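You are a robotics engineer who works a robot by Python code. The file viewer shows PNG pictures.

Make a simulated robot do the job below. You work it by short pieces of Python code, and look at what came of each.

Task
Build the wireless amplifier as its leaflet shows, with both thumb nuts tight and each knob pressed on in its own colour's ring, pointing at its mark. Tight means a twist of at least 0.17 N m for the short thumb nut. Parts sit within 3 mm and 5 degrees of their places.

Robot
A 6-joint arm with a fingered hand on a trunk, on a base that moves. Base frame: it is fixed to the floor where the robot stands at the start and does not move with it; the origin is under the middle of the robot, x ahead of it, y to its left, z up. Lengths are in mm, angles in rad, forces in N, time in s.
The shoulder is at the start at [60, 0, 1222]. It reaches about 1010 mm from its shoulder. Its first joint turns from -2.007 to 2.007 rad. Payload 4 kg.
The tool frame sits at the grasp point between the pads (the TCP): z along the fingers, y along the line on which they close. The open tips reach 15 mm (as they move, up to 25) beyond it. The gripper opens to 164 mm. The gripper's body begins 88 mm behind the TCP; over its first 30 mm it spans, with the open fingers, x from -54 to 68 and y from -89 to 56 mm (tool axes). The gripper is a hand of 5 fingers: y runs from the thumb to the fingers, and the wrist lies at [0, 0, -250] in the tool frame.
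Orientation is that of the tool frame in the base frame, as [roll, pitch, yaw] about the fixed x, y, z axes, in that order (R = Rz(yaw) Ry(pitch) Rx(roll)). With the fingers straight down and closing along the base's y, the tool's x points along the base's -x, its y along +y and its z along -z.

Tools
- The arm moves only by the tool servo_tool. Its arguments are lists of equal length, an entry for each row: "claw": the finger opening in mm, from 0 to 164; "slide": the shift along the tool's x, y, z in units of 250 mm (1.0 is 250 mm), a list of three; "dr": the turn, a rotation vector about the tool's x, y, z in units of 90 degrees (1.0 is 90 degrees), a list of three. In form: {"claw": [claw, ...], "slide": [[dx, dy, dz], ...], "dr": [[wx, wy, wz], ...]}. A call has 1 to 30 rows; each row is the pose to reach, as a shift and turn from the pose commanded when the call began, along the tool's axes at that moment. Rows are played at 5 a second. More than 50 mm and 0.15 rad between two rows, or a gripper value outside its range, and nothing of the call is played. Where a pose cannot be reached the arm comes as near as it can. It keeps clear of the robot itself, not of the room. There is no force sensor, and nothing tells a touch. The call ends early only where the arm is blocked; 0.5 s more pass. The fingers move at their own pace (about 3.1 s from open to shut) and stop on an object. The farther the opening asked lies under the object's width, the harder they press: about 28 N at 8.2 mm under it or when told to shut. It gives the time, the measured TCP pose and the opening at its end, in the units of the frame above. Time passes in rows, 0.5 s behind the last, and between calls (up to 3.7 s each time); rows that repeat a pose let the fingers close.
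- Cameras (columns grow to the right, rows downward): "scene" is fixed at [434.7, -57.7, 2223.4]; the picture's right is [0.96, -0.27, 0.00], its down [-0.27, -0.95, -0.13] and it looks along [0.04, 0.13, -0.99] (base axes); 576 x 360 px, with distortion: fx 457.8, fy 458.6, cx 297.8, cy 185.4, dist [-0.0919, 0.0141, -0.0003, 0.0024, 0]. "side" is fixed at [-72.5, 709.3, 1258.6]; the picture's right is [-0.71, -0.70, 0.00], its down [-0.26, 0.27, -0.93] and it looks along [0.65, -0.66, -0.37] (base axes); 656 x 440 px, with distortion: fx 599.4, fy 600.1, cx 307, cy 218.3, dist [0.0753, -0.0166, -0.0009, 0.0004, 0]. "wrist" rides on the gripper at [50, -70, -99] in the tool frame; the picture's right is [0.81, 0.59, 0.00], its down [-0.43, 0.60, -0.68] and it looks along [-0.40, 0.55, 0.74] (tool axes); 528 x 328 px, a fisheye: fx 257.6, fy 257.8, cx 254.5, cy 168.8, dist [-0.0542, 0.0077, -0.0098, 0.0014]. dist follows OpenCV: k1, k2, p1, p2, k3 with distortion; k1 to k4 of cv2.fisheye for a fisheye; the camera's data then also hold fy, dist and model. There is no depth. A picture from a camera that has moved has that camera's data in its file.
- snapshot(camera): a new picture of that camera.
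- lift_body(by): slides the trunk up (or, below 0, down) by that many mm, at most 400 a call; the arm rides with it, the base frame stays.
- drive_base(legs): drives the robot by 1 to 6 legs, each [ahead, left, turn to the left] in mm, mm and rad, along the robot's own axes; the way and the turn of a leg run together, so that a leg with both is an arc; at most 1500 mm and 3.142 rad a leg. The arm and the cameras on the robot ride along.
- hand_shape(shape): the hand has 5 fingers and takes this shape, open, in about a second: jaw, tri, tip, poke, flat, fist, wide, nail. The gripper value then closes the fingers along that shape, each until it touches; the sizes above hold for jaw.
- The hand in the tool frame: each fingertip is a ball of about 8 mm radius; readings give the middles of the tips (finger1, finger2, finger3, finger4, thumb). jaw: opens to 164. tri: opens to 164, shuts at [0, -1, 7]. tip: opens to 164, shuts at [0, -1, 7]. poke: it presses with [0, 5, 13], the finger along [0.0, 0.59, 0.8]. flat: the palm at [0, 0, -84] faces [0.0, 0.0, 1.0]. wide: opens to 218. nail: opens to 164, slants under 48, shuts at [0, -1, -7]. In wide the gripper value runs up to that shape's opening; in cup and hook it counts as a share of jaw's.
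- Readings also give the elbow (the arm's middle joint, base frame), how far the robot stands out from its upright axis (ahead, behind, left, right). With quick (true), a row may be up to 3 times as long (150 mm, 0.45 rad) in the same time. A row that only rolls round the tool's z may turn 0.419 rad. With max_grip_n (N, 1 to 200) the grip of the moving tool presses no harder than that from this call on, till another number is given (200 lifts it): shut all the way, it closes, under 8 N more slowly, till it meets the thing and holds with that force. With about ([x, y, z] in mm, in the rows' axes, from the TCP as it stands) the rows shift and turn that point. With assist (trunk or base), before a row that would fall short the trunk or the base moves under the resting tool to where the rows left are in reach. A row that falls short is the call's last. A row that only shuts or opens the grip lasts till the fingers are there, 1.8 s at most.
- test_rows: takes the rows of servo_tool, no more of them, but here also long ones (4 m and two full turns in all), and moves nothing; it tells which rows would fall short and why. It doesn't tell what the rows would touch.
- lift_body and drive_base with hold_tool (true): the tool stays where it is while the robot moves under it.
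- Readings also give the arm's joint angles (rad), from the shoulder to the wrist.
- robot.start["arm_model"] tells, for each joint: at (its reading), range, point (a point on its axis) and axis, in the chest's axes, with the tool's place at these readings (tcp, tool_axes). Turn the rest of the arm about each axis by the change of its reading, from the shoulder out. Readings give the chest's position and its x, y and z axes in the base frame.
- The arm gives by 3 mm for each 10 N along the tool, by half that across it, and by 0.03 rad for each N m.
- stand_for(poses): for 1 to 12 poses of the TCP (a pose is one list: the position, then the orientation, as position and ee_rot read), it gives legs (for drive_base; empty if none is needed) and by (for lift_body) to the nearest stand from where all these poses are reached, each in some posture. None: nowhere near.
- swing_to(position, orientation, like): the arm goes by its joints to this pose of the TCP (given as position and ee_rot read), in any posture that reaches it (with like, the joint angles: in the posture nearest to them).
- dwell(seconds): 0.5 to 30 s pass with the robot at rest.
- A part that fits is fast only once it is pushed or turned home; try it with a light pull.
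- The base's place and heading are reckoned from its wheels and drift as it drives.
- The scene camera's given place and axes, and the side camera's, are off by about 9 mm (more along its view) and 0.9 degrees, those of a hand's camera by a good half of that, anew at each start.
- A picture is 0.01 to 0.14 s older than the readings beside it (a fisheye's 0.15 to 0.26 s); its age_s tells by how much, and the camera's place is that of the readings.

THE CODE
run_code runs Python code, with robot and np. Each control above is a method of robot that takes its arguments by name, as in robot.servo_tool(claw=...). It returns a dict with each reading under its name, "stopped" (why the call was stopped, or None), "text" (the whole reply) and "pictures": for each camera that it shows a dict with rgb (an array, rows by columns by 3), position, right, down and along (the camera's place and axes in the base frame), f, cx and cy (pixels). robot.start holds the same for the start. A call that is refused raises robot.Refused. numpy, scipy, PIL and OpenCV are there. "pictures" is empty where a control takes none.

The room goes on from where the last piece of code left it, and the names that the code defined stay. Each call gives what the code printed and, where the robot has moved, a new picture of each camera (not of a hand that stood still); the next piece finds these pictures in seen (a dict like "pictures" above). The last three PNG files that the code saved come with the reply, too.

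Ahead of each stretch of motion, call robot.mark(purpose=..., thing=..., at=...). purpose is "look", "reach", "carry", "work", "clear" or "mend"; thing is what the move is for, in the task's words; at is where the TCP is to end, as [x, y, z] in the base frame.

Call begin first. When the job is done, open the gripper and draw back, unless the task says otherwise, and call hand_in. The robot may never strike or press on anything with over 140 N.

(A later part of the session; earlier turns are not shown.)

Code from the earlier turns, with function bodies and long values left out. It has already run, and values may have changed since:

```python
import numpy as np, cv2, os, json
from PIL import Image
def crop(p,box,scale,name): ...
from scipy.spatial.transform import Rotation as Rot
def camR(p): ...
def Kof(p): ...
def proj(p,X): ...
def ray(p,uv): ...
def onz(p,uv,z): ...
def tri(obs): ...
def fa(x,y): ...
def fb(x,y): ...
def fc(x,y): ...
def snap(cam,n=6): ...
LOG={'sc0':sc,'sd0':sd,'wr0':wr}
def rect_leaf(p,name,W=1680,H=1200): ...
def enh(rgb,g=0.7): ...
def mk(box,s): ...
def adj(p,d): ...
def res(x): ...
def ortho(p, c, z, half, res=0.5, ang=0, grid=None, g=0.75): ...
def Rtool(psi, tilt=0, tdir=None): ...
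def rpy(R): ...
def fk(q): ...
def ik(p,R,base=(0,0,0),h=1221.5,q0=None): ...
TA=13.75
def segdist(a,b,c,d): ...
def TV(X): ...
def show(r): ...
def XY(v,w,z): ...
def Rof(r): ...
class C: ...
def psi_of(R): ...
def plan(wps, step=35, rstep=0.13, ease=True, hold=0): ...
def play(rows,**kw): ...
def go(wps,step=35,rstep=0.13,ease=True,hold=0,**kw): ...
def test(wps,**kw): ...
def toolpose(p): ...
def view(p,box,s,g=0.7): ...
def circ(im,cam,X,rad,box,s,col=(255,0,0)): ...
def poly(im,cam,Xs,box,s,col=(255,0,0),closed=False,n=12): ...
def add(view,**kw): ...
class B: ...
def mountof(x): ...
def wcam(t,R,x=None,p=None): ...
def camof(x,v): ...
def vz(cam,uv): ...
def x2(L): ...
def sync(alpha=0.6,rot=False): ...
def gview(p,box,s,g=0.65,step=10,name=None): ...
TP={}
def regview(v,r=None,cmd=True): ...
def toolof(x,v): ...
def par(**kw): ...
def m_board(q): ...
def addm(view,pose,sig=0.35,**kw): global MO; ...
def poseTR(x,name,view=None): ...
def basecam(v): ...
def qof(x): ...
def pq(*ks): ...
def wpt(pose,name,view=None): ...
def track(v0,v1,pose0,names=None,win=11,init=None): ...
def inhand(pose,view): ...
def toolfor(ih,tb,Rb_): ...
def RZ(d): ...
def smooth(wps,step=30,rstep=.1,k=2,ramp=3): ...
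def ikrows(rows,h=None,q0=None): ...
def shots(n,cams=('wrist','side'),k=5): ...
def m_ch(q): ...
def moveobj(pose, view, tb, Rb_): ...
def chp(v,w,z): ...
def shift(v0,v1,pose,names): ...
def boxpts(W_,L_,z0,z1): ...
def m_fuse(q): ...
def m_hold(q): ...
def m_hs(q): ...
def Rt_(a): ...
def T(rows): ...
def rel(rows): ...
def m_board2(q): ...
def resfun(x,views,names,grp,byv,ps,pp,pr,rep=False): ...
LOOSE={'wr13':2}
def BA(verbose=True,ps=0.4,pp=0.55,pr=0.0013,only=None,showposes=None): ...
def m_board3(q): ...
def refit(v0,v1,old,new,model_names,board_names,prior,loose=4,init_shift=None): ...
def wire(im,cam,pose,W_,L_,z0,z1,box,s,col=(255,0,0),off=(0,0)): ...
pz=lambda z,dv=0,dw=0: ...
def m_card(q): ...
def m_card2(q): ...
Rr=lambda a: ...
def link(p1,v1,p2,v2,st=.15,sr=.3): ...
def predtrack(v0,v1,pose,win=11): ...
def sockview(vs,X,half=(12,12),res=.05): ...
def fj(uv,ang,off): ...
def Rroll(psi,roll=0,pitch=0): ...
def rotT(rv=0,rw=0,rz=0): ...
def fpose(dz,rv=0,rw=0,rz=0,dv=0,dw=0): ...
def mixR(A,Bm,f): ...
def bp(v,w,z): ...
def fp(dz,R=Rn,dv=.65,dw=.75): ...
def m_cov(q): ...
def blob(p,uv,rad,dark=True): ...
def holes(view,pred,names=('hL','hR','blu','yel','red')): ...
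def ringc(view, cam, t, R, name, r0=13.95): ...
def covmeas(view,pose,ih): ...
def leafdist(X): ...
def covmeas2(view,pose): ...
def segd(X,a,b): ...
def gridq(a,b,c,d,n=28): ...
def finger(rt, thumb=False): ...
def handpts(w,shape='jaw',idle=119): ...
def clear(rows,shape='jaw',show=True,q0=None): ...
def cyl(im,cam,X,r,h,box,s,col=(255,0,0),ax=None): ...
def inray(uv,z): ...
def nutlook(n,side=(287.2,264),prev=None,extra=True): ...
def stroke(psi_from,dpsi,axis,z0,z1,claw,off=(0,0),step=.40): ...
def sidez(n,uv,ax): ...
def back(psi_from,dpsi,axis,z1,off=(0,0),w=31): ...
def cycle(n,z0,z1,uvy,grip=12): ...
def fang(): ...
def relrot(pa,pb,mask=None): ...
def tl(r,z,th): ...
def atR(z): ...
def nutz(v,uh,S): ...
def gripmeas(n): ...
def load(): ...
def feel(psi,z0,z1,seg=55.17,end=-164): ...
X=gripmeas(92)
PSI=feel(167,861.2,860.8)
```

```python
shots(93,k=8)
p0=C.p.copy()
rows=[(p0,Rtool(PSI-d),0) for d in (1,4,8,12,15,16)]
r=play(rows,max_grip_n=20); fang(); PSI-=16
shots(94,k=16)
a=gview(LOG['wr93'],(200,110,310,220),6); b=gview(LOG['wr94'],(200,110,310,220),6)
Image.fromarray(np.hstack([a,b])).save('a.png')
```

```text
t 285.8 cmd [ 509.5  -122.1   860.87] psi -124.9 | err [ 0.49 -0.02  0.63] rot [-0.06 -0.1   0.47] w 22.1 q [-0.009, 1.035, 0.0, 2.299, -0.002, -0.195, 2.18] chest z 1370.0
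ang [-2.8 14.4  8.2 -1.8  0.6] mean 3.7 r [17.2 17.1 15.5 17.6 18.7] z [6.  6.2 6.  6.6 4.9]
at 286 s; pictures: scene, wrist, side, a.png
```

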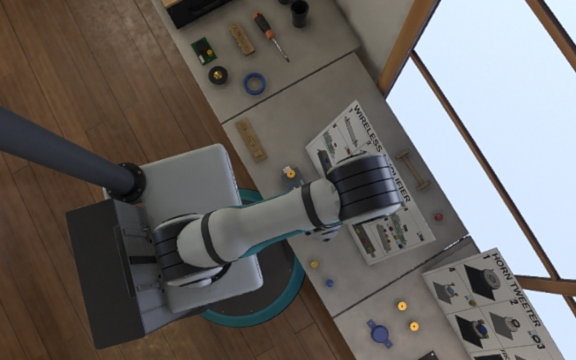

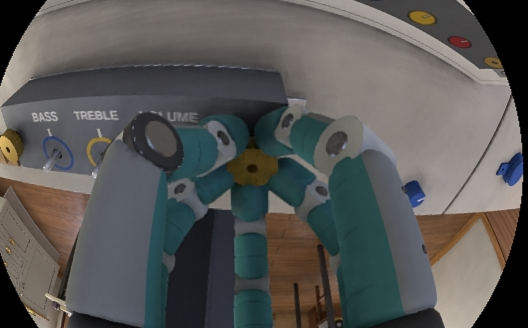

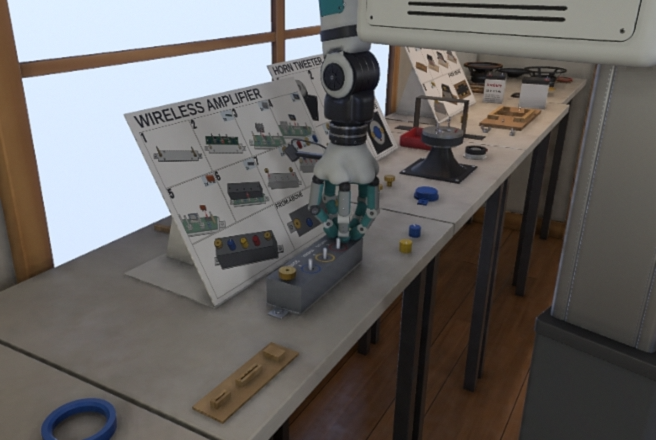

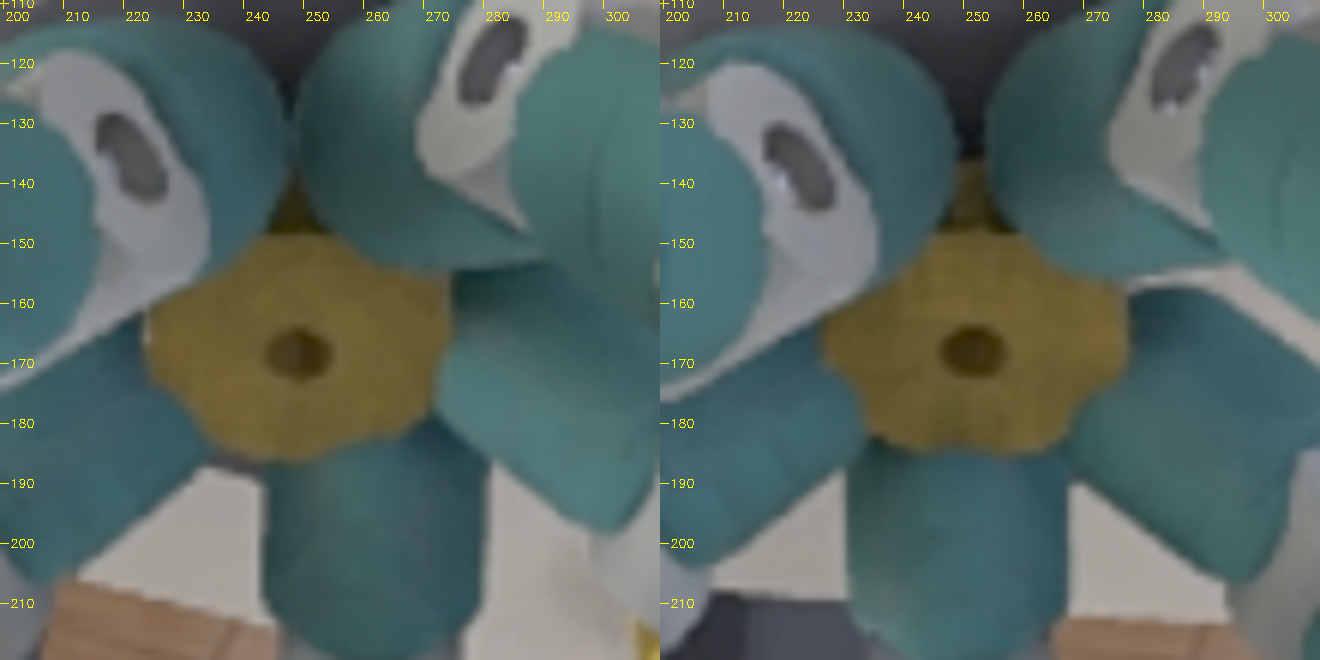

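```python
p0=C.p.copy()
r=play([(p0,Rtool(PSI-d),0) for d in (3,5.5,6,6)]); fang(); PSI-=6
shots(95,k=16)
print(load())
```

```text
t 287.0 cmd [ 509.5  -122.1   860.87] psi -130.9 | err [0.66 0.25 0.73] rot [-0.03 -0.06  0.06] w 21.6 q [-0.009, 1.035, 0.0, 2.299, -0.005, -0.195, 2.293] chest z 1370.0
ang [46.4  4.3 -1.2 34.9  0.3] mean 17.0 r [16.8 17.2 16.3 17.9 16.9] z [2.7 6.2 5.8 3.7 4.7]
(np.float64(16.95616754323087), np.float64(0.05542195872134433), np.float64(0.7043114251568696))
at 287 s; pictures: scene, wrist, side
```

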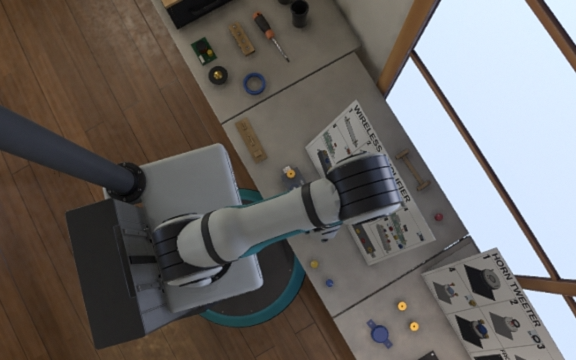

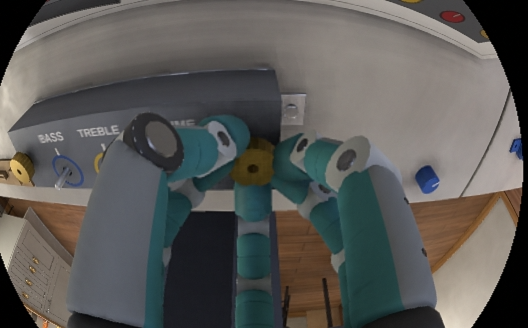

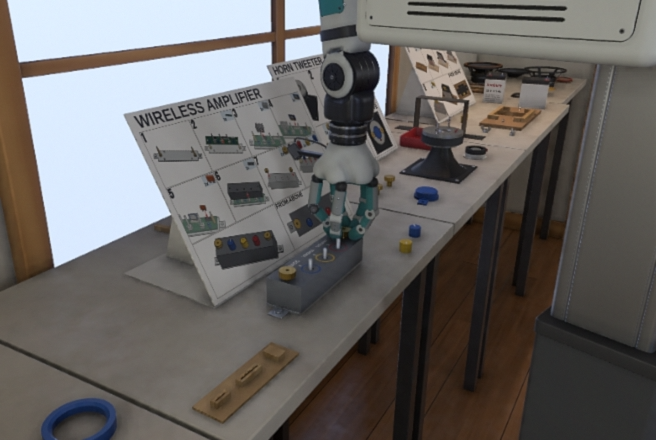

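```python
robot.mark(purpose='clear',thing='right thumb nut',at=list(C.p))
r=play([(C.p,C.R,33)]*3,max_grip_n=12); fang()
shots(96,k=16)
a=gview(LOG['wr95'],(200,110,310,220),6); b=gview(LOG['wr96'],(200,110,310,220),6)
Image.fromarray(np.hstack([a,b])).save('a.png')
from scipy.optimize import least_squares
def relyaw(va,vb,show=None):
    # rotation of the hand between two wrist pictures, from far features (floor) and table features
    pa,pb=LOG[va],LOG[vb]; ca=wcam(*TP[va]); cb=wcam(*TP[vb])
    ga=cv2.cvtColor(pa['rgb'],cv2.COLOR_RGB2GRAY); gb=cv2.cvtColor(pb['rgb'],cv2.COLOR_RGB2GRAY)
    m=np.zeros_like(ga); yy,xx=np.mgrid[:328,:528]; m[(np.hypot(xx-254.5,yy-168.8)<255)&(yy>8)&(yy<320)]=255
    hand=np.array([(60,328),(70,250),(95,135),(150,105),(230,105),(300,95),(370,105),(410,140),(440,250),(450,328)]); cv2.fillPoly(m,[hand],0)
    pts=cv2.goodFeaturesToTrack(ga,300,.01,5,mask=m)[:,0]
    X=onz(ca,pts,798.5); T_=TV(X); d=ray(ca,pts); o=np.array(ca['position'])
    far=(T_[:,0]<398)|(d[:,2]>-.02)
    Xf=np.where((d[:,2:3]<-.3),o+d*(-o[2]/np.minimum(d[:,2:3],-.3)),o+d*2500); X[far]=Xf[far]
    Xc=onz(ca,pts,843.6); Tc=TV(Xc); on=(abs(Tc[:,0]-509.6)<29)&(abs(Tc[:,1]+35.3)<101); X[on]=Xc[on]
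    keep=far|on|(T_[:,0]<570)|(T_[:,1]<-340); pts,X=pts[keep],X[keep]
    g=proj(cb,X).astype(np.float32); q,st,e=cv2.calcOpticalFlowPyrLK(ga,gb,pts.reshape(-1,1,2),g.reshape(-1,1,2).copy(),winSize=(11,11),maxLevel=1,flags=cv2.OPTFLOW_USE_INITIAL_FLOW)
    q=q[:,0]; ok=(st[:,0]==1)&(np.linalg.norm(q-g,axis=1)<6); tb,Rb=TP[vb]
    f=lambda z:np.r_[(proj(wcam(tb+z[:3],Rot.from_rotvec(z[3:]/57.3).as_matrix()@Rb),X[ok])-q[ok]).ravel(),z[:3]*.15]
    s=least_squares(f,np.zeros(6),loss='cauchy',f_scale=.3); z=s.x
    Rb2=Rot.from_rotvec(z[3:]/57.3).as_matrix()@Rb; dy=np.degrees(Rot.from_matrix(Rb2@TP[va][1].T).as_rotvec())
    print(va,vb,'n',ok.sum(),'far',(far[keep]&ok).sum(),'med res %.2f'%np.median(abs(s.fun)),'rot',dy.round(2),'shift',TV(tb+z[:3]-TP[va][0])[0].round(2)); return dy[2]
relyaw('wr79','wr80'); relyaw('wr95','wr96'); relyaw('wr94','wr96'); relyaw('wr94','wr95')
```

```text
t 288.9 cmd [ 509.5  -122.1   860.87] psi -130.9 | err [-0.43 -1.23  1.23] rot [ 0.12 -0.17 -0.12] w 34.8 q [-0.007, 1.033, 0.0, 2.3, -0.016, -0.195, 2.306] chest z 1368.6
ang [ 0.8 -0.2 -1.   1.  -1. ] mean -0.1 r [24.4 23.  24.9 23.4 24. ] z [6.  6.5 7.1 5.5 6.1]
wr79 wr80 n 60 far 7 med res 0.14 rot [-0.14  0.03 -0.72] shift [-1.06  0.22  0.42]
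wr95 wr96 n 108 far 44 med res 0.11 rot [ 0.1  -0.03 -0.3 ] shift [0.3  0.16 0.57]
wr94 wr96 n 65 far 15 med res 0.27 rot [ 0.   -0.06 -7.26] shift [0.15 0.63 0.42]
wr94 wr95 n 71 far 16 med res 0.28 rot [-0.09 -0.03 -6.95] shift [ 0.01  0.48 -0.1 ]
at 289 s; pictures: scene, wrist, side, a.png
```

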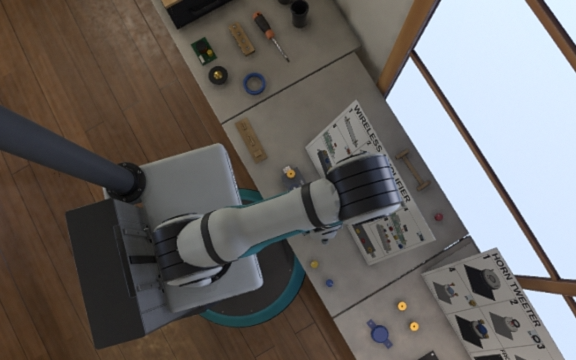

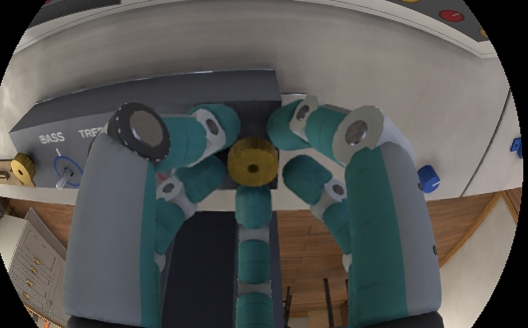

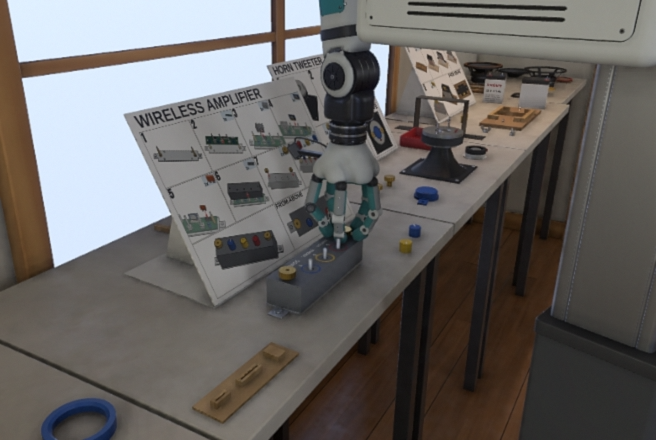

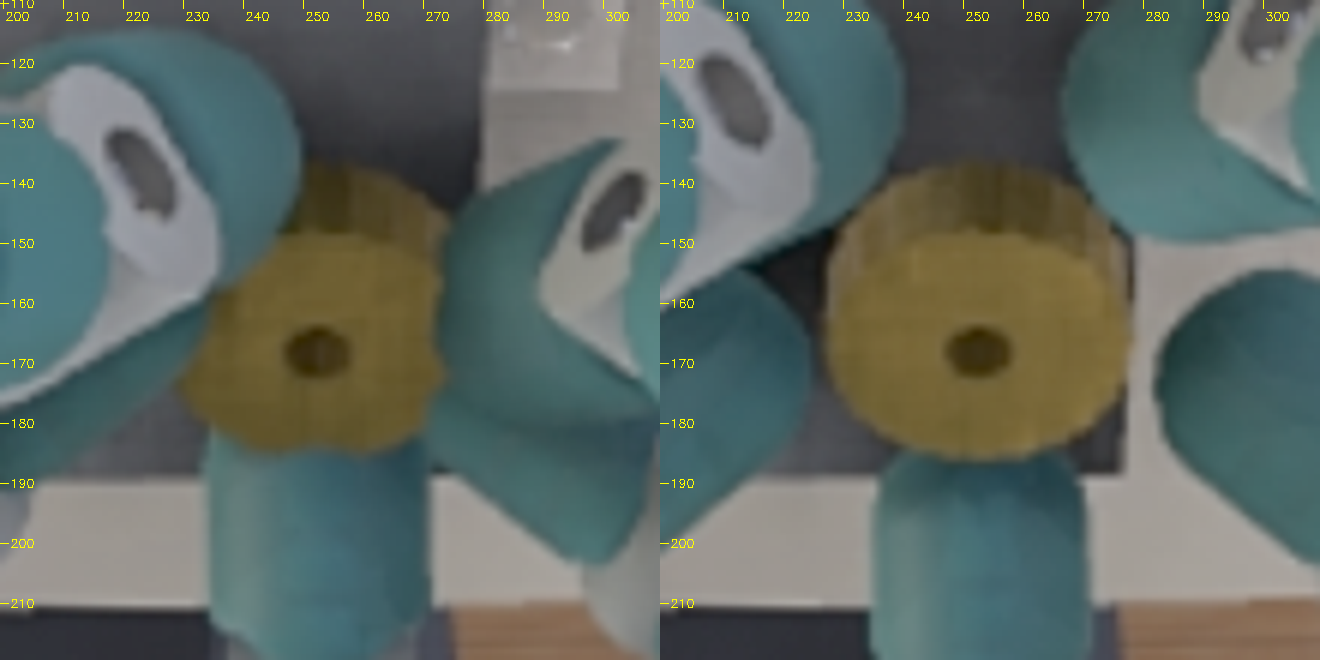

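```python
ims=[]
for v in ('wr82','wr83','wr85','wr89'):
    cam=B.cam.get(v) or wcam(*TP[v]); u=proj(cam,B.P['kY'][None])[0]; x,y=int(u[0]),int(u[1])
    ims.append(gview(LOG[v],(x-28,y-34,x+32,y+26),9,.8))
Image.fromarray(np.vstack([np.hstack(ims[:2]),np.hstack(ims[2:])])).save('a.png')
ims=[]
for v in ('wr81','wr87','wr96'):
    cam=B.cam.get(v) or wcam(*TP[v]); u=proj(cam,B.P['kB'][None])[0]; x,y=max(int(u[0]),22),int(u[1])
    ims.append(gview(LOG[v],(x-22,y-28,x+22,y+20),10,.8))
Image.fromarray(np.hstack(ims)).save('b.png')
```

```text
at 289 s; pictures: a.png, b.png
```

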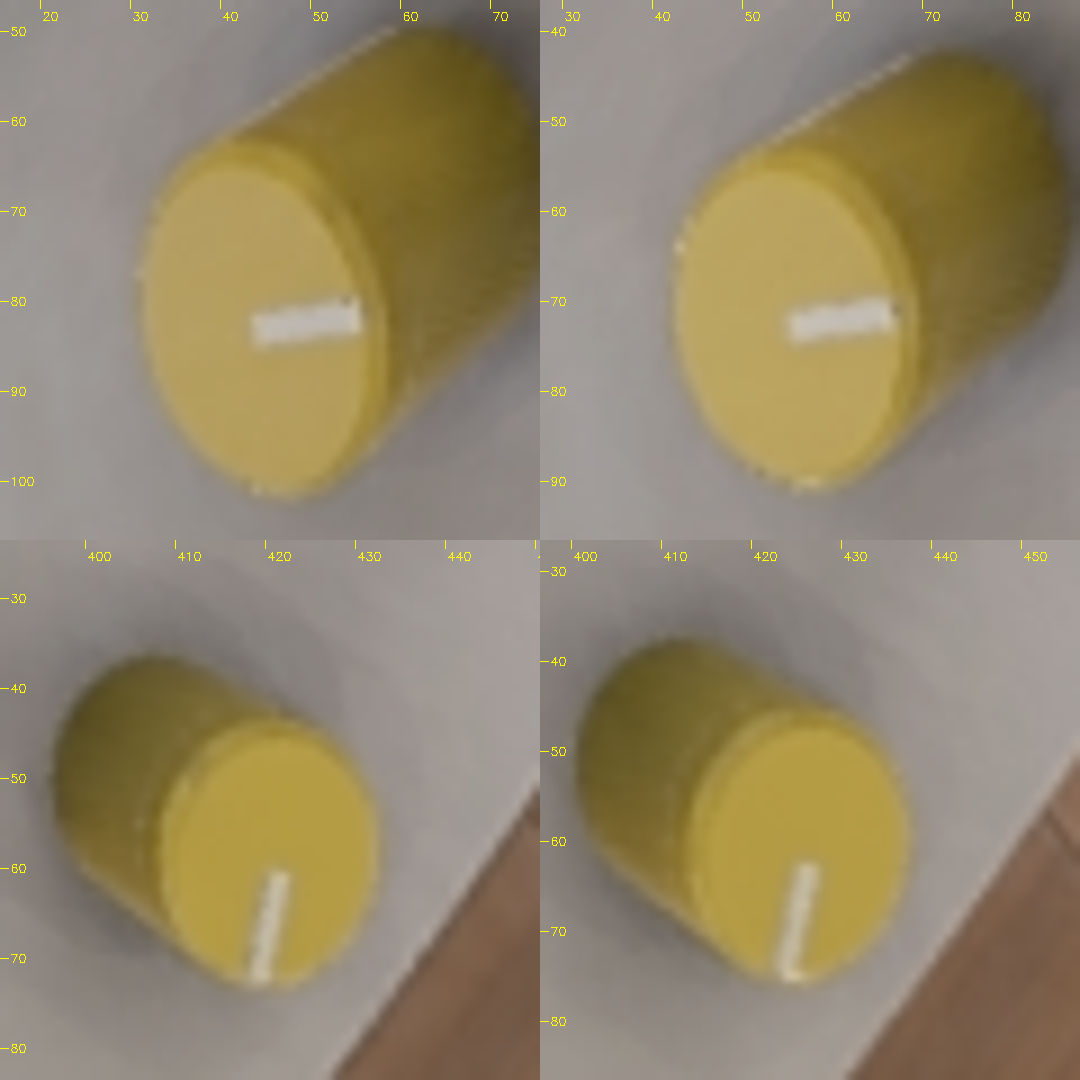

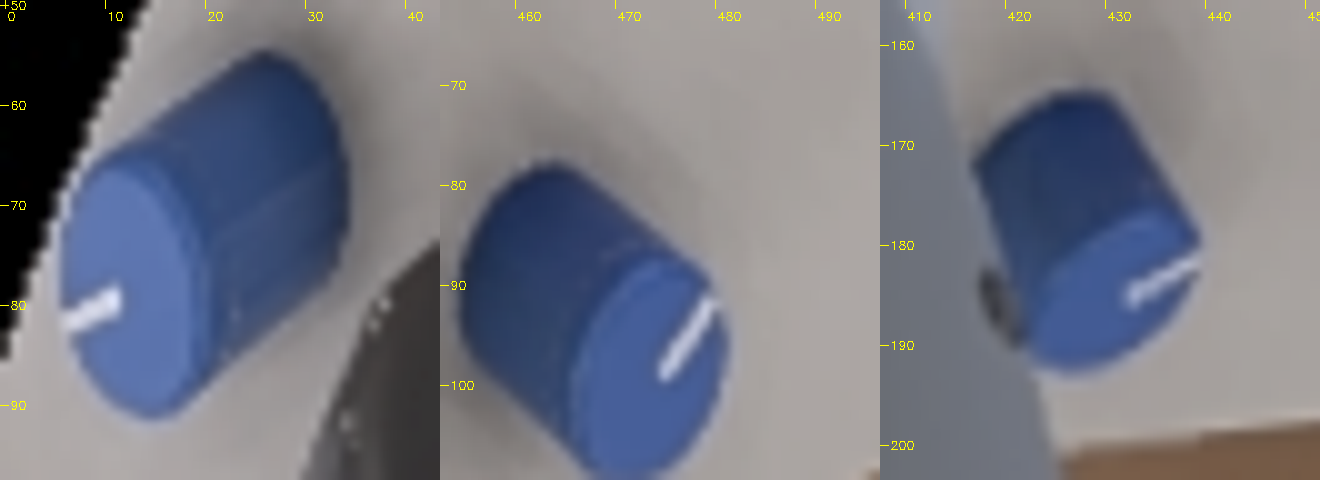

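```python
def wline(p,uv,rad=10,col='Y'):
    a=p['rgb'].astype(float); yy,xx=np.mgrid[:a.shape[0],:a.shape[1]]; uv=np.array(uv,float)
    g=a.mean(2) if col!='Y' else a[...,2]*.8+a.mean(2)*.2
    for it in range(3):
        m=np.hypot(xx-uv[0],yy-uv[1])<rad; hi=np.percentile(g[m],98); lo=np.percentile(g[m],45)
        w=np.clip(((g-lo)/(hi-lo)-.3)/.55,0,1)*m
        n,lab=cv2.connectedComponents((w>0).astype(np.uint8)); k=lab[int(round(uv[1])),int(round(uv[0]))]; w=w*(lab==k) if k else w
        uv=np.array([(w*xx).sum(),(w*yy).sum()])/w.sum()
    return uv,np.c_[xx[w>0],yy[w>0]].astype(float),w[w>0]
def lineaz(cam,pts,w,z):
    P=TV(onz(cam,pts,z))[:,:2]; c=(P*w[:,None]).sum(0)/w.sum(); Cv=((P-c).T*w)@(P-c)/w.sum(); e,V=np.linalg.eigh(Cv)
    return c,np.degrees(np.arctan2(V[1,1],V[0,1]))%180,np.sqrt(12*e)
obs={'Y':{'wr82':(49.5,82.3),'wr83':(61,72),'wr85':(420.5,66.5),'wr89':(425,69)},'B':{'wr81':(8.8,80.4),'wr87':(477.3,95.3),'wr96':(435.5,183.5)}}
KN={}
for c_,ob in obs.items():
    L={v:wline(LOG[v],u,7.5 if c_=='Y' else 5,c_) for v,u in ob.items()}; cams={v:B.cam.get(v) or wcam(*TP[v]) for v in ob}
    X=tri([(cams[v],L[v][0]) for v in ob]); print(c_,TV(X[0]),X[1:]); z=X[0][2]
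    for v in ob: print(v,L[v][0],lineaz(cams[v],L[v][1],L[v][2],z))
    ims=[]
    for v in ob:
        q=dict(cams[v]); q['rgb']=LOG[v]['rgb']; ims.append(ortho(q,B.P['k'+c_],z,16,.1,TA,g=.8))
    im=np.hstack(ims)
    for i in range(len(ims)): cv2.circle(im,(160+320*i,160),100,(255,0,0),1); cv2.drawMarker(im,(160+320*i,160),(255,0,0),cv2.MARKER_CROSS,15,1)
    Image.fromarray(im).save('k%s.png'%c_)
```

```text
Y [[ 432.4  -213.07  817.14]] ([array([-0.3, -0. ]), array([0.4, 0.1]), array([-0.4, -0.5]), array([0.4, 0.5])],)
wr82 [49.63 82.39] (array([ 432.34, -212.89]), np.float64(118.56610742887023), array([1.77, 8.87]))
wr83 [60.9  72.04] (array([ 432.48, -213.39]), np.float64(118.69249371873387), array([1.81, 8.49]))
wr85 [420.58  67.82] (array([ 431.86, -213.01]), np.float64(130.10951211970414), array([ 4.4 , 10.53]))
wr89 [425.24  70.41] (array([ 432.92, -213.06]), np.float64(131.33499592946433), array([ 4.49, 11.  ]))
B [[ 447.65 -293.38  818.12]] ([array([-0. ,  0.5]), array([ 0.5, -4.5]), array([-2.3,  3.3])],)
wr81 [ 7.4  80.74] (array([ 447.3, -293.5]), np.float64(117.6496603183044), array([ 3.97, 13.84]))
wr87 [479.21  94.9 ] (array([ 443.53, -292.34]), np.float64(75.31092132006371), array([ 6.47, 13.11]))
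wr96 [437.14 182.7 ] (array([ 451.98, -294.05]), np.float64(116.2770381009199), array([1.37, 5.93]))
at 289 s; pictures: kY.png, kB.png
```

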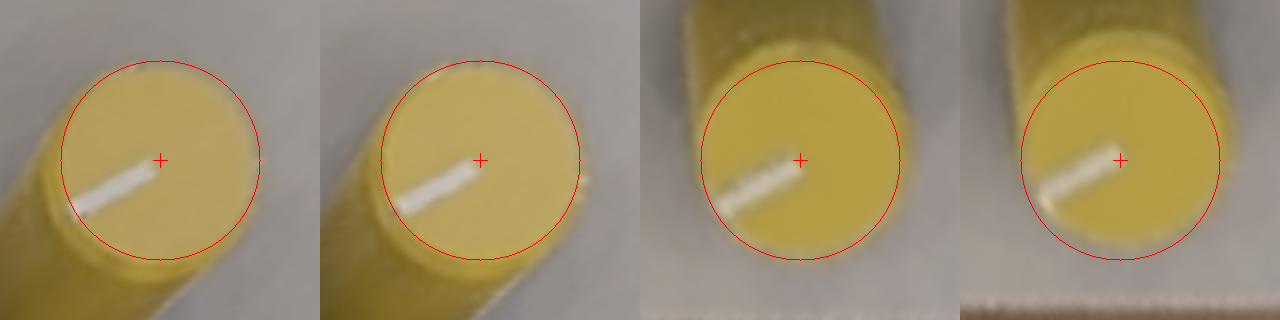

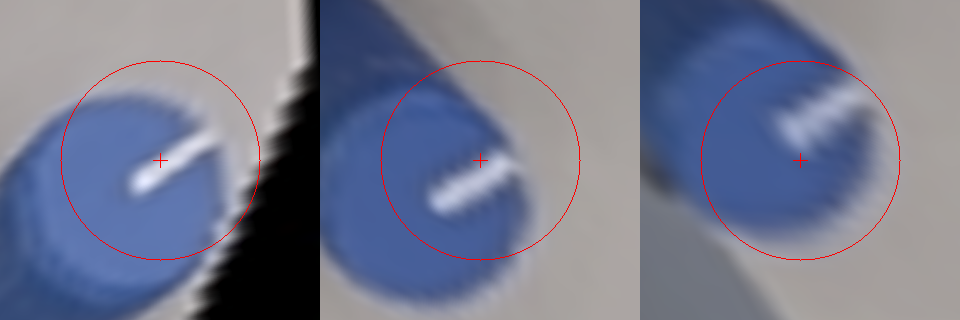

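```python
v='wr93'; covmeas2(v,'cv4'); 
ims=[]
for v in ('wr93','wr96','wr80'):
    q=dict(wcam(*TP[v])); q['rgb']=LOG[v]['rgb']; im=ortho(q,XY(508,-35.3,0),843.65,(80,30),.125,TA,g=.7)
    for w_ in (8.97,-35.22,-79.4):
        x=int(640-(w_+35.3)*8); cv2.line(im,(x,0),(x,60),(255,0,0),1); cv2.circle(im,(x,int(240+(508-497.8)*8)),int(13.8*8),(0,255,0),1)
    ims.append(im)
Image.fromarray(np.vstack(ims)).save('a.png')
SH={k:wpt('bs4',n) for k,n in (('B','sh1'),('Y','sh2'),('R','sh3'))}; print({k:TV(x)[0] for k,x in SH.items()})
ims=[]
for v,k in (('wr81','B'),('wr81','R'),('wr84','Y'),('wr84','B'),('wr92','Y'),('wr92','B'),('wr93','Y'),('wr93','B'),('wr78','B'),('wr78','Y'),('wr78','R'),('sd81','Y')):
    cam=B.cam['sd'] if v[0]=='s' else (B.cam.get(v) or wcam(*TP[v])); u=proj(cam,(SH[k]-[0,0,7])[None])[0]; box=(int(u[0])-18,int(u[1])-20,int(u[0])+18,int(u[1])+20)
    im=view(LOG[v],box,9,.8); cyl(im,cam,SH[k],3,14.8,box,9); cv2.putText(im,v+k,(3,15),0,.6,(255,255,0),1); ims.append(im)
Image.fromarray(np.vstack([np.hstack(ims[i:i+4]) for i in (0,4,8)])).save('b.png')
```

```text
blu [ 42.21 108.65] 13.67 0.05 54
yel [ 95.24 124.25] 13.69 0.07 49
red [166.68 146.1 ] 0.0 nan 0
{'B': array([498.19,   8.69, 858.48]), 'Y': array([498.21, -35.49, 858.49]), 'R': array([498.23, -79.68, 858.51])}
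at 289 s; pictures: a.png, b.png
```

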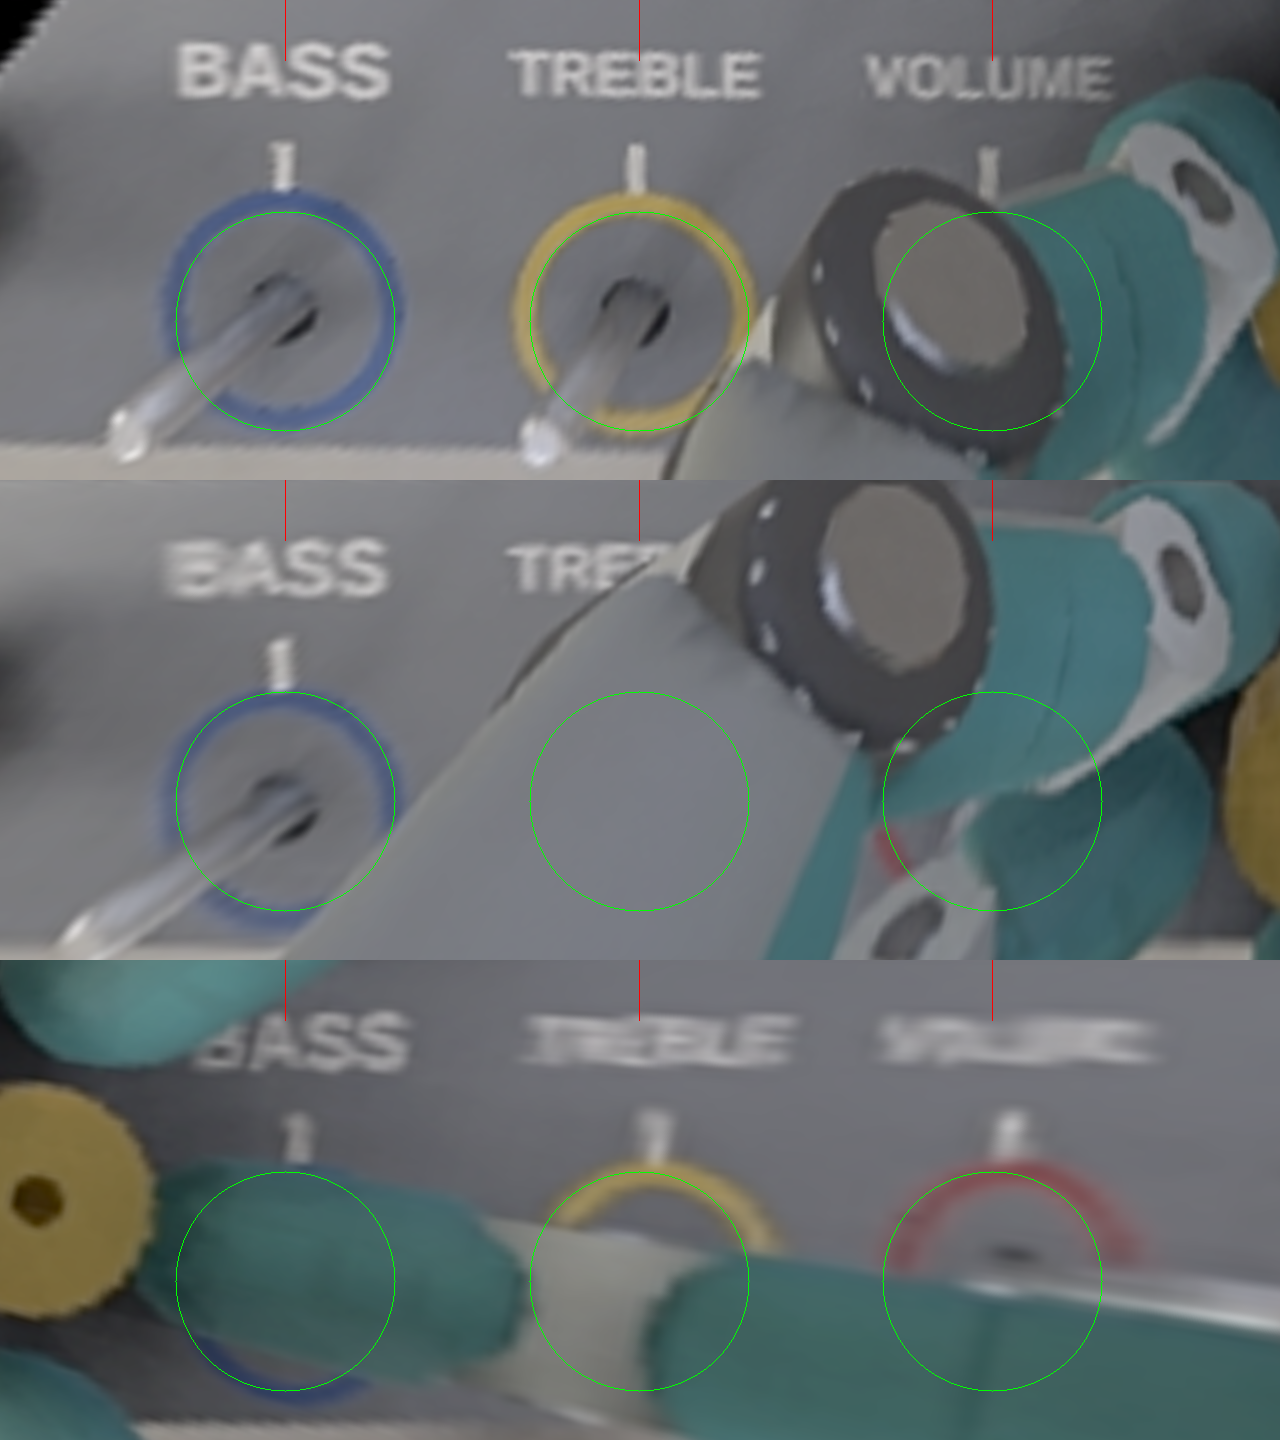

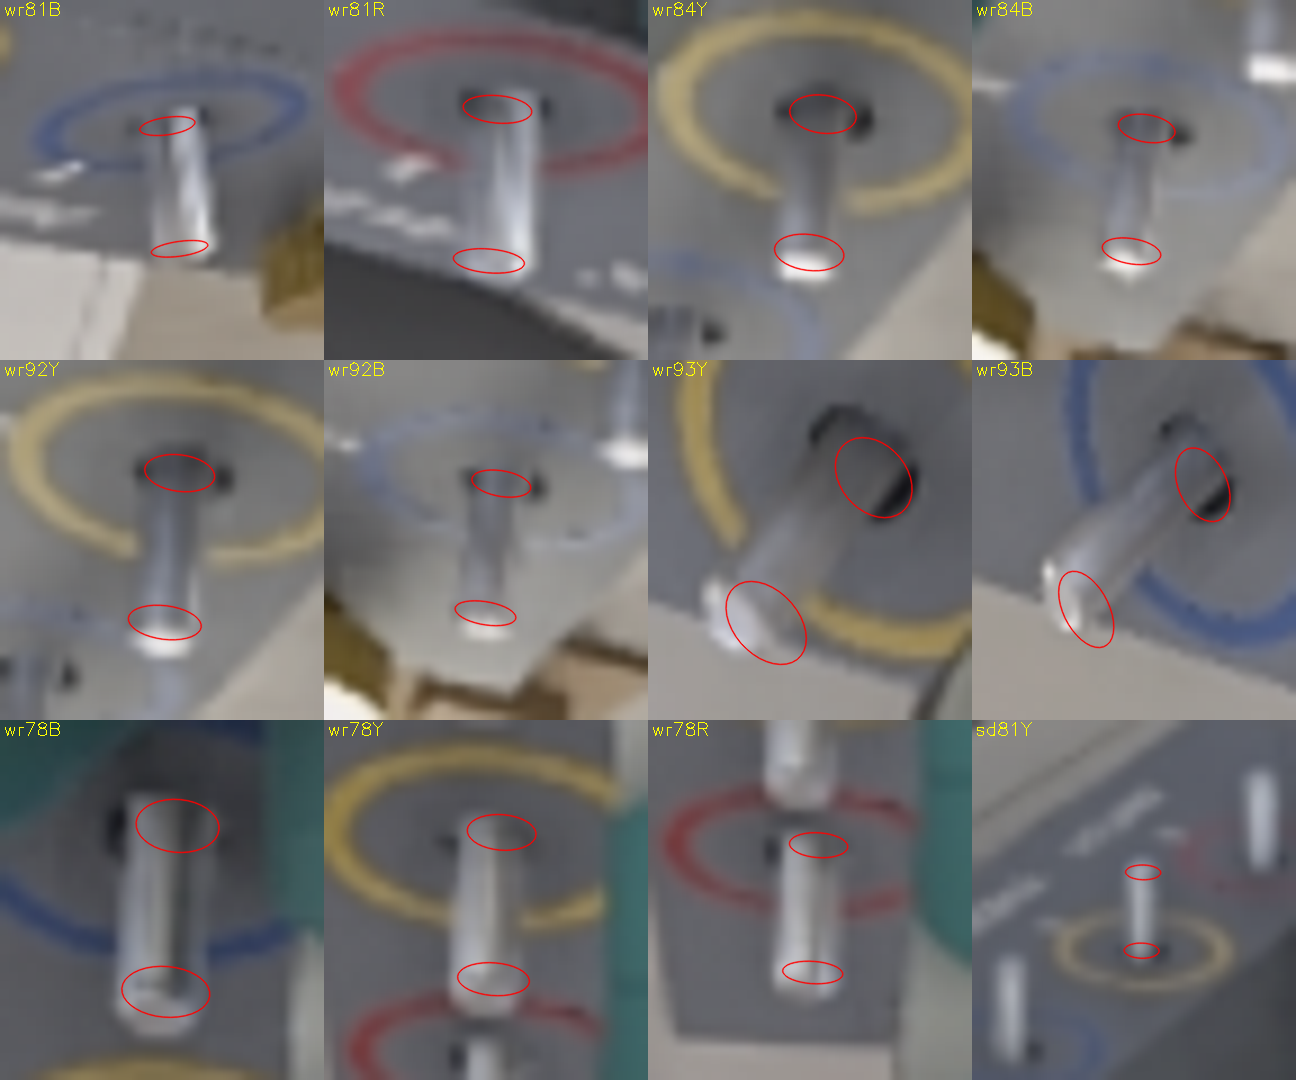

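```python
tiles=(('wr81','B'),('wr81','R'),('wr84','Y'),('wr84','B'),('wr92','Y'),('wr92','B'),('wr93','Y'),('wr93','B'),('wr78','B'),('wr78','Y'),('wr78','R'),('sd81','Y'))
pix={('wr81','B'):(184,251),('wr81','R'):(497,272),('wr84','Y'):(803,268),('wr84','B'):(1122,265),('wr92','Y'):(162,645),('wr92','B'):(486,631),('wr93','Y'):(728,622),('wr93','B'):(1064,603),('wr78','B'):(160,1014),('wr78','Y'):(484,1003),('wr78','R'):(805,990),('sd81','Y'):(1141,863)}
SO={}
for i,(v,k) in enumerate(tiles):
    cam=B.cam['sd'] if v[0]=='s' else (B.cam.get(v) or wcam(*TP[v])); u=proj(cam,(SH[k]-[0,0,7])[None])[0]; box=(int(u[0])-18,int(u[1])-20)
    x,y=pix[(v,k)]; SO[(v,k)]=np.array(mk(box,9)(x-324*(i%4),y-360*(i//4)))
for v in ('wr93','wr78'):
    covmeas2(v,'cv4'); LOOSE[v]=2; BA(verbose=[v],showposes=[],only=[v])
def f(z,rep=False):
    out=[]
    for (v,k),u in SO.items():
        cam=B.cam['sd'] if v[0]=='s' else B.cam[v]; X=SH[k]+XY(z[0],z[1],z[2]); e=proj(cam,X[None])[0]-u; out+=list(e)
        if rep: print(v,k,e.round(2))
    return np.array(out)
s=least_squares(f,np.zeros(3),loss='soft_l1',f_scale=.4); print(s.x); f(s.x,True)
```

```text
blu [ 42.21 108.65] 13.67 0.05 54
yel [ 95.24 124.25] 13.69 0.07 49
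red [166.68 146.1 ] 0.0 nan 0
wr93 cv4 rms 0.13 {} d [-0.66 -0.89  0.05] [0.07 0.02 0.14]
blu [229.03 204.98] 13.79 0.3 25
yel [228.84 240.27] 13.85 0.12 38
red [229.13 264.53] 13.83 0.18 33
wr78 cv4 rms 0.03 {} d [ 0.44  0.58 -1.1 ] [0.04 0.   0.04]
[-0.09  0.87  1.32]
wr81 B [0.28 1.01]
wr81 R [0.02 0.5 ]
wr84 Y [0.23 0.21]
wr84 B [0.68 0.06]
wr92 Y [-0.17 -0.49]
wr92 B [-0.44 -0.35]
wr93 Y [ 0.67 -0.72]
wr93 B [-0.45 -0.25]
wr78 B [-0.76  0.33]
wr78 Y [-0.11 -0.13]
wr78 R [-0.14  0.27]
sd81 Y [-0.02  0.42]
at 289 s; pictures: none, as the robot has not moved
```

```python
SH={k:x+XY(-.1,.8,1.3) for k,x in SH.items()}
KY=XY(435.3,-217.6,817.1)
wps=[(XY(508,-124,884),Rtool(-124),33),(XY(478,-170,885),Rtool(-80),35),(XY(441,-211,858),Rtool(-30),36),(XY(435.3,-217.6,834),Rtool(-14),36),(XY(435.3,-217.6,821),Rtool(-11.65),36)]
rows=smooth(wps,step=28,rstep=.14)
for p_,R_,w_ in rows: print(TV(p_)[0].round(0),round(psi_of(R_)),round(w_),end=' | ')
print(len(rows),T(rows),clear(rows,'jaw',False))
robot.mark(purpose='reach',thing='yellow knob',at=list(rows[-1][0]))
r=play(rows); fang()
shots(97,k=12)
gview(LOG['wr97'],(190,100,320,230),8,name='a.png')
```

```text
[ 509. -123.  867.] -129 33 | [ 508. -124.  877.] -125 33 | [ 505. -129.  884.] -120 33 | [ 500. -137.  884.] -112 34 | [ 495. -144.  884.] -104 34 | [ 490. -152.  885.] -97 34 | [ 484. -160.  885.] -89 35 | [ 479. -168.  885.] -82 35 | [ 474. -175.  882.] -74 35 | [ 468. -181.  878.] -67 35 | [ 463. -187.  874.] -59 35 | [ 457. -193.  870.] -52 36 | [ 451. -199.  866.] -44 36 | [ 446. -206.  862.] -37 36 | [ 441. -211.  856.] -29 36 | [ 438. -214.  845.] -22 36 | [ 436. -217.  836.] -16 36 | [ 436. -217.  826.] -13 36 | [ 435. -218.  821.] -12 36 | 19 every row is in reach 50.49720943110543
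t 293.8 cmd [ 435.3 -217.6  821. ] psi -11.6 | err [-0.31 -0.23 -2.3 ] rot [-0.07  0.26 -0.31] w 36.2 q [0.426, 1.18, 0.0, 2.26, 0.005, -0.298, -0.227] chest z 1369.8
ang [-0.4 -1.2 -0.   0.2 -1.6] mean -0.6 r [25.4 25.5 25.2 25.6 24.4] z [6.5 5.8 6.2 7.1 5.9]
at 294 s; pictures: scene, wrist, side, a.png
```

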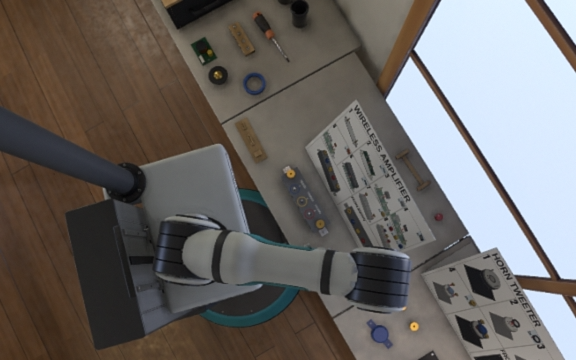

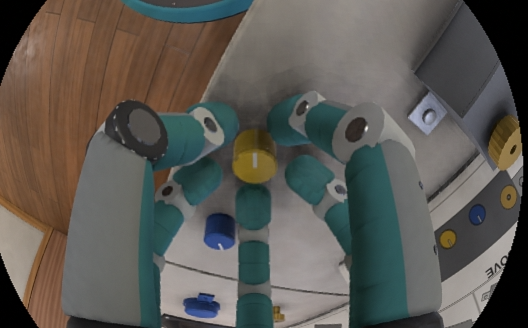

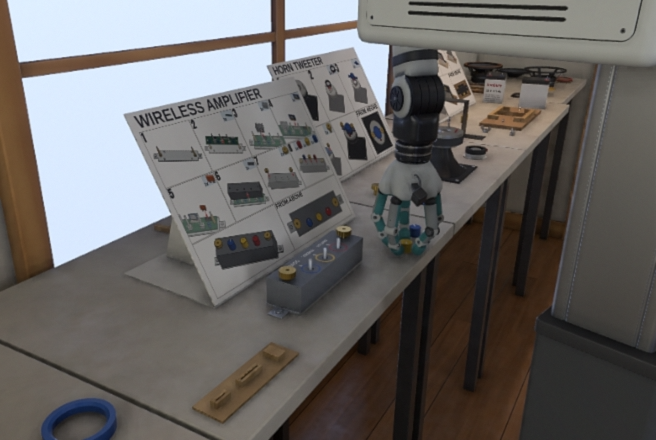

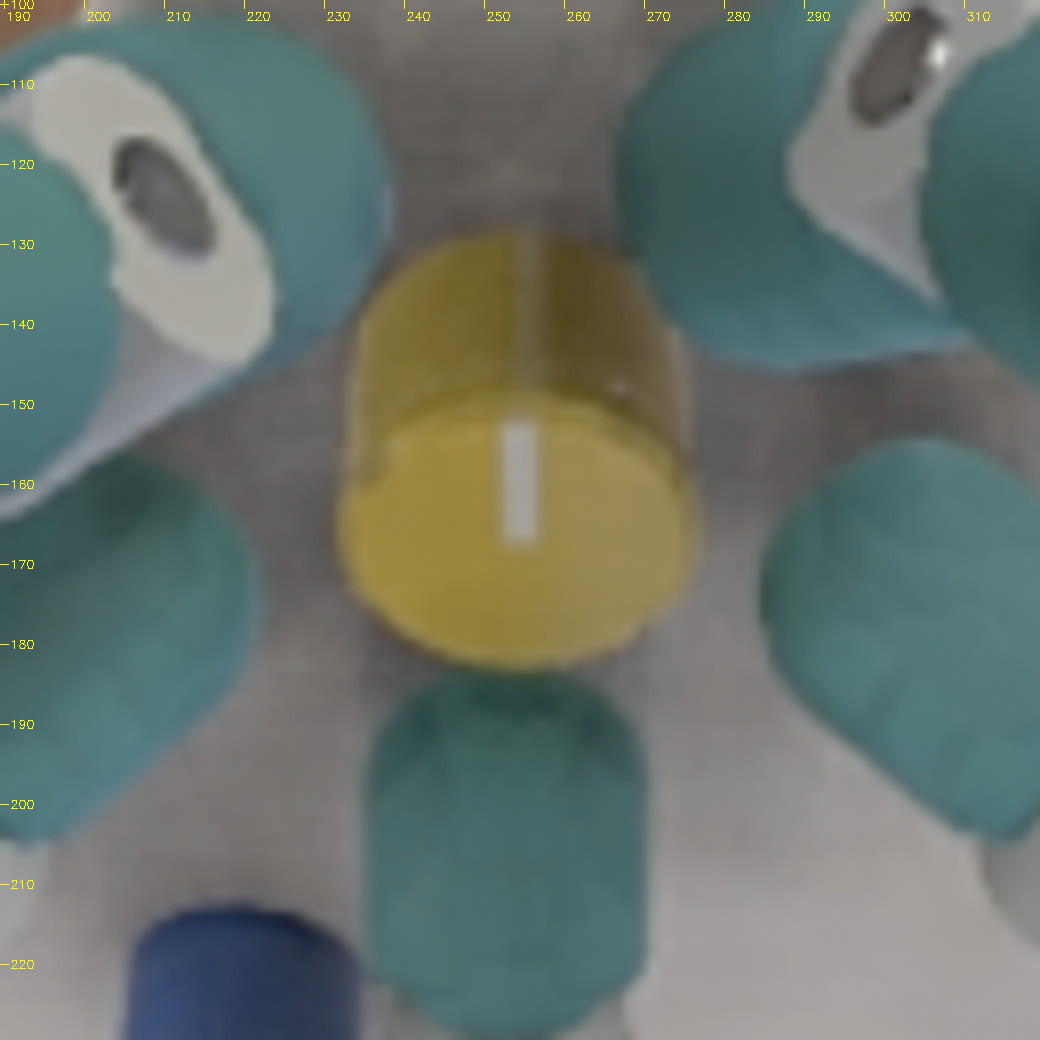

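```python
LOG['wr97']=snap('wrist',16); regview('wr97',C.last)
p1=XY(436.0,-217.2,820.5); R=C.R.copy()
r=play([(p1,R,30),(p1,R,0),(p1,R,0)],max_grip_n=12); fang()
robot.mark(purpose='carry',thing='yellow knob',at=list(XY(498.1,-34.7,886)))
shots(98,k=12)
gview(LOG['wr98'],(190,100,320,230),8,name='a.png')
```

```text
t 295.7 cmd [ 436.  -217.2  820.5] psi -11.6 | err [ 0.44  0.66 -1.  ] rot [-0.07  0.26 -0.31] w 17.6 q [0.421, 1.18, 0.0, 2.26, 0.005, -0.297, -0.22] chest z 1369.7
ang [-2.2  0.7 -0.1 -5.9 -0.7] mean -1.6 r [15.3 15.9 16.  15.2 16.7] z [5.9 6.  5.9 6.9 5.4]
at 296 s; pictures: scene, wrist, side, a.png
```

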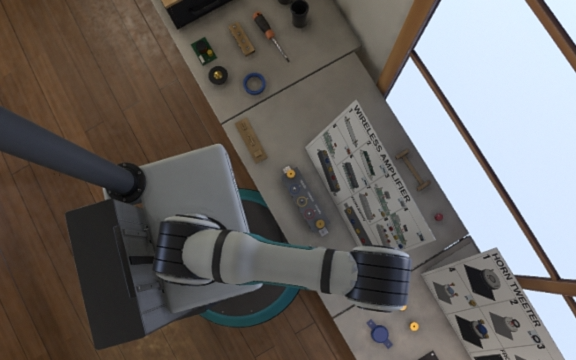

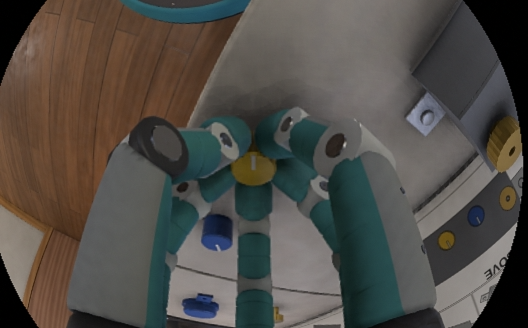

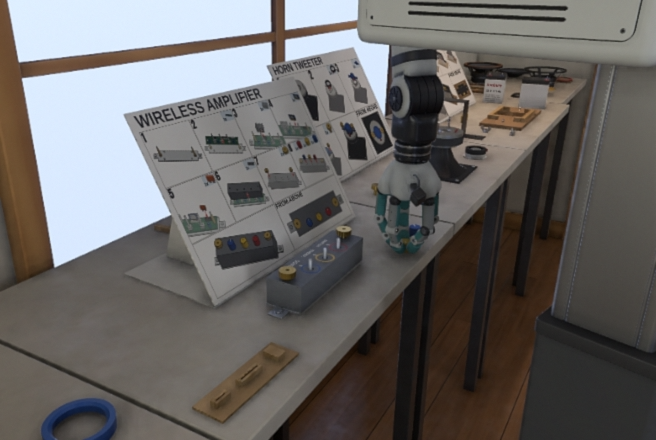

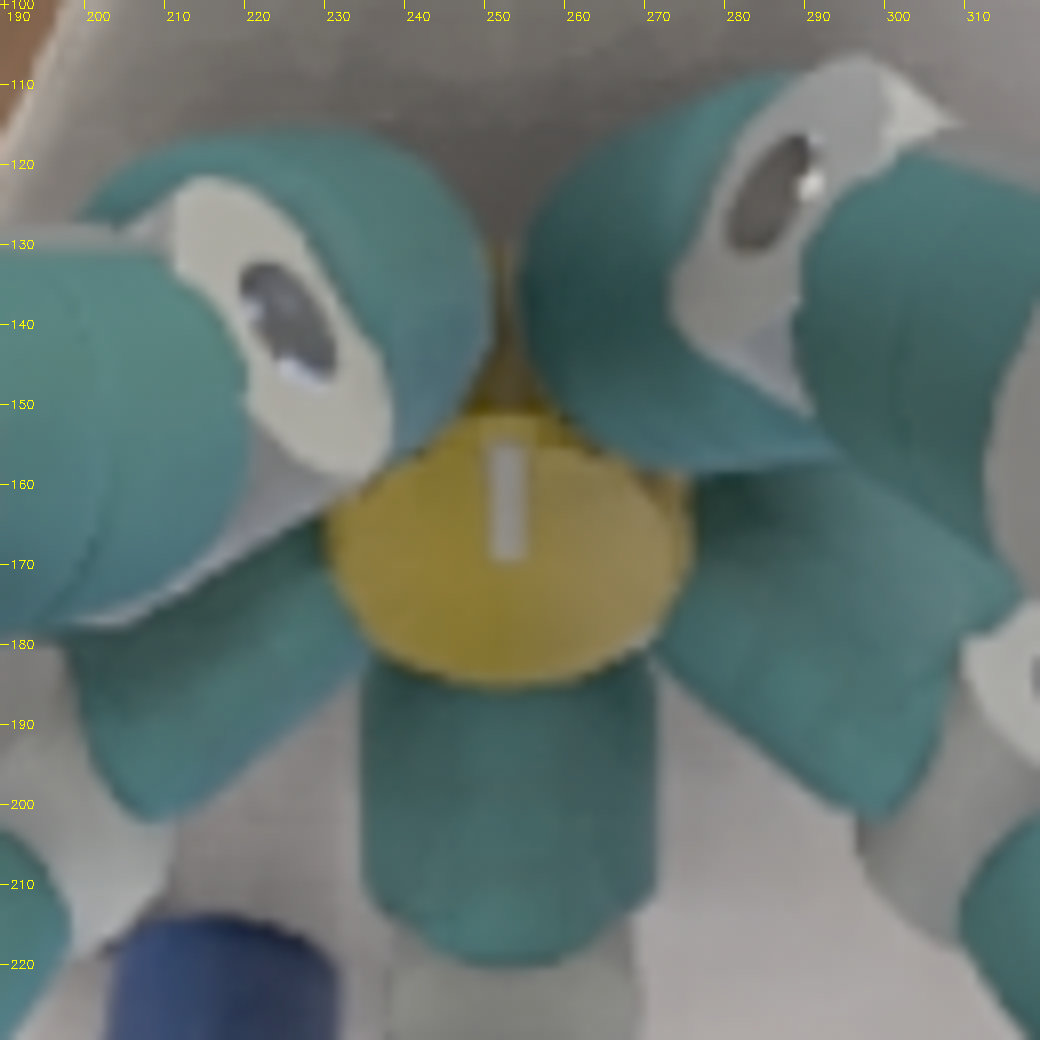

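```python
wps=[(XY(436.5,-215,850),Rtool(-20),0),(XY(447,-170,888),Rtool(-52),0),(XY(478,-85,900),Rtool(-100),0),(XY(496,-42,896),Rtool(-124),0),(XY(498.1,-34.7,886),Rtool(-130.25),0)]
rows=smooth(wps,step=28,rstep=.14)
print(len(rows),T(rows),clear(rows,'jaw',False))
r=play(rows); fang()
```

```text
18 every row is in reach 72.89834453893148
t 299.8 cmd [498.1 -34.7 886. ] psi -130.3 | err [1.67 0.84 0.5 ] rot [ 0.53 -0.15 -0.14] w 16.9 q [-0.319, 0.956, 0.0, 2.389, -0.04, -0.208, 2.63] chest z 1369.2
ang [-2.2  0.7 -0.1 -1.9 -0.7] mean -0.8 r [15.3 15.9 16.  16.2 16.7] z [5.9 6.  5.9 5.9 5.4]
at 300 s; pictures: scene, wrist, side
```

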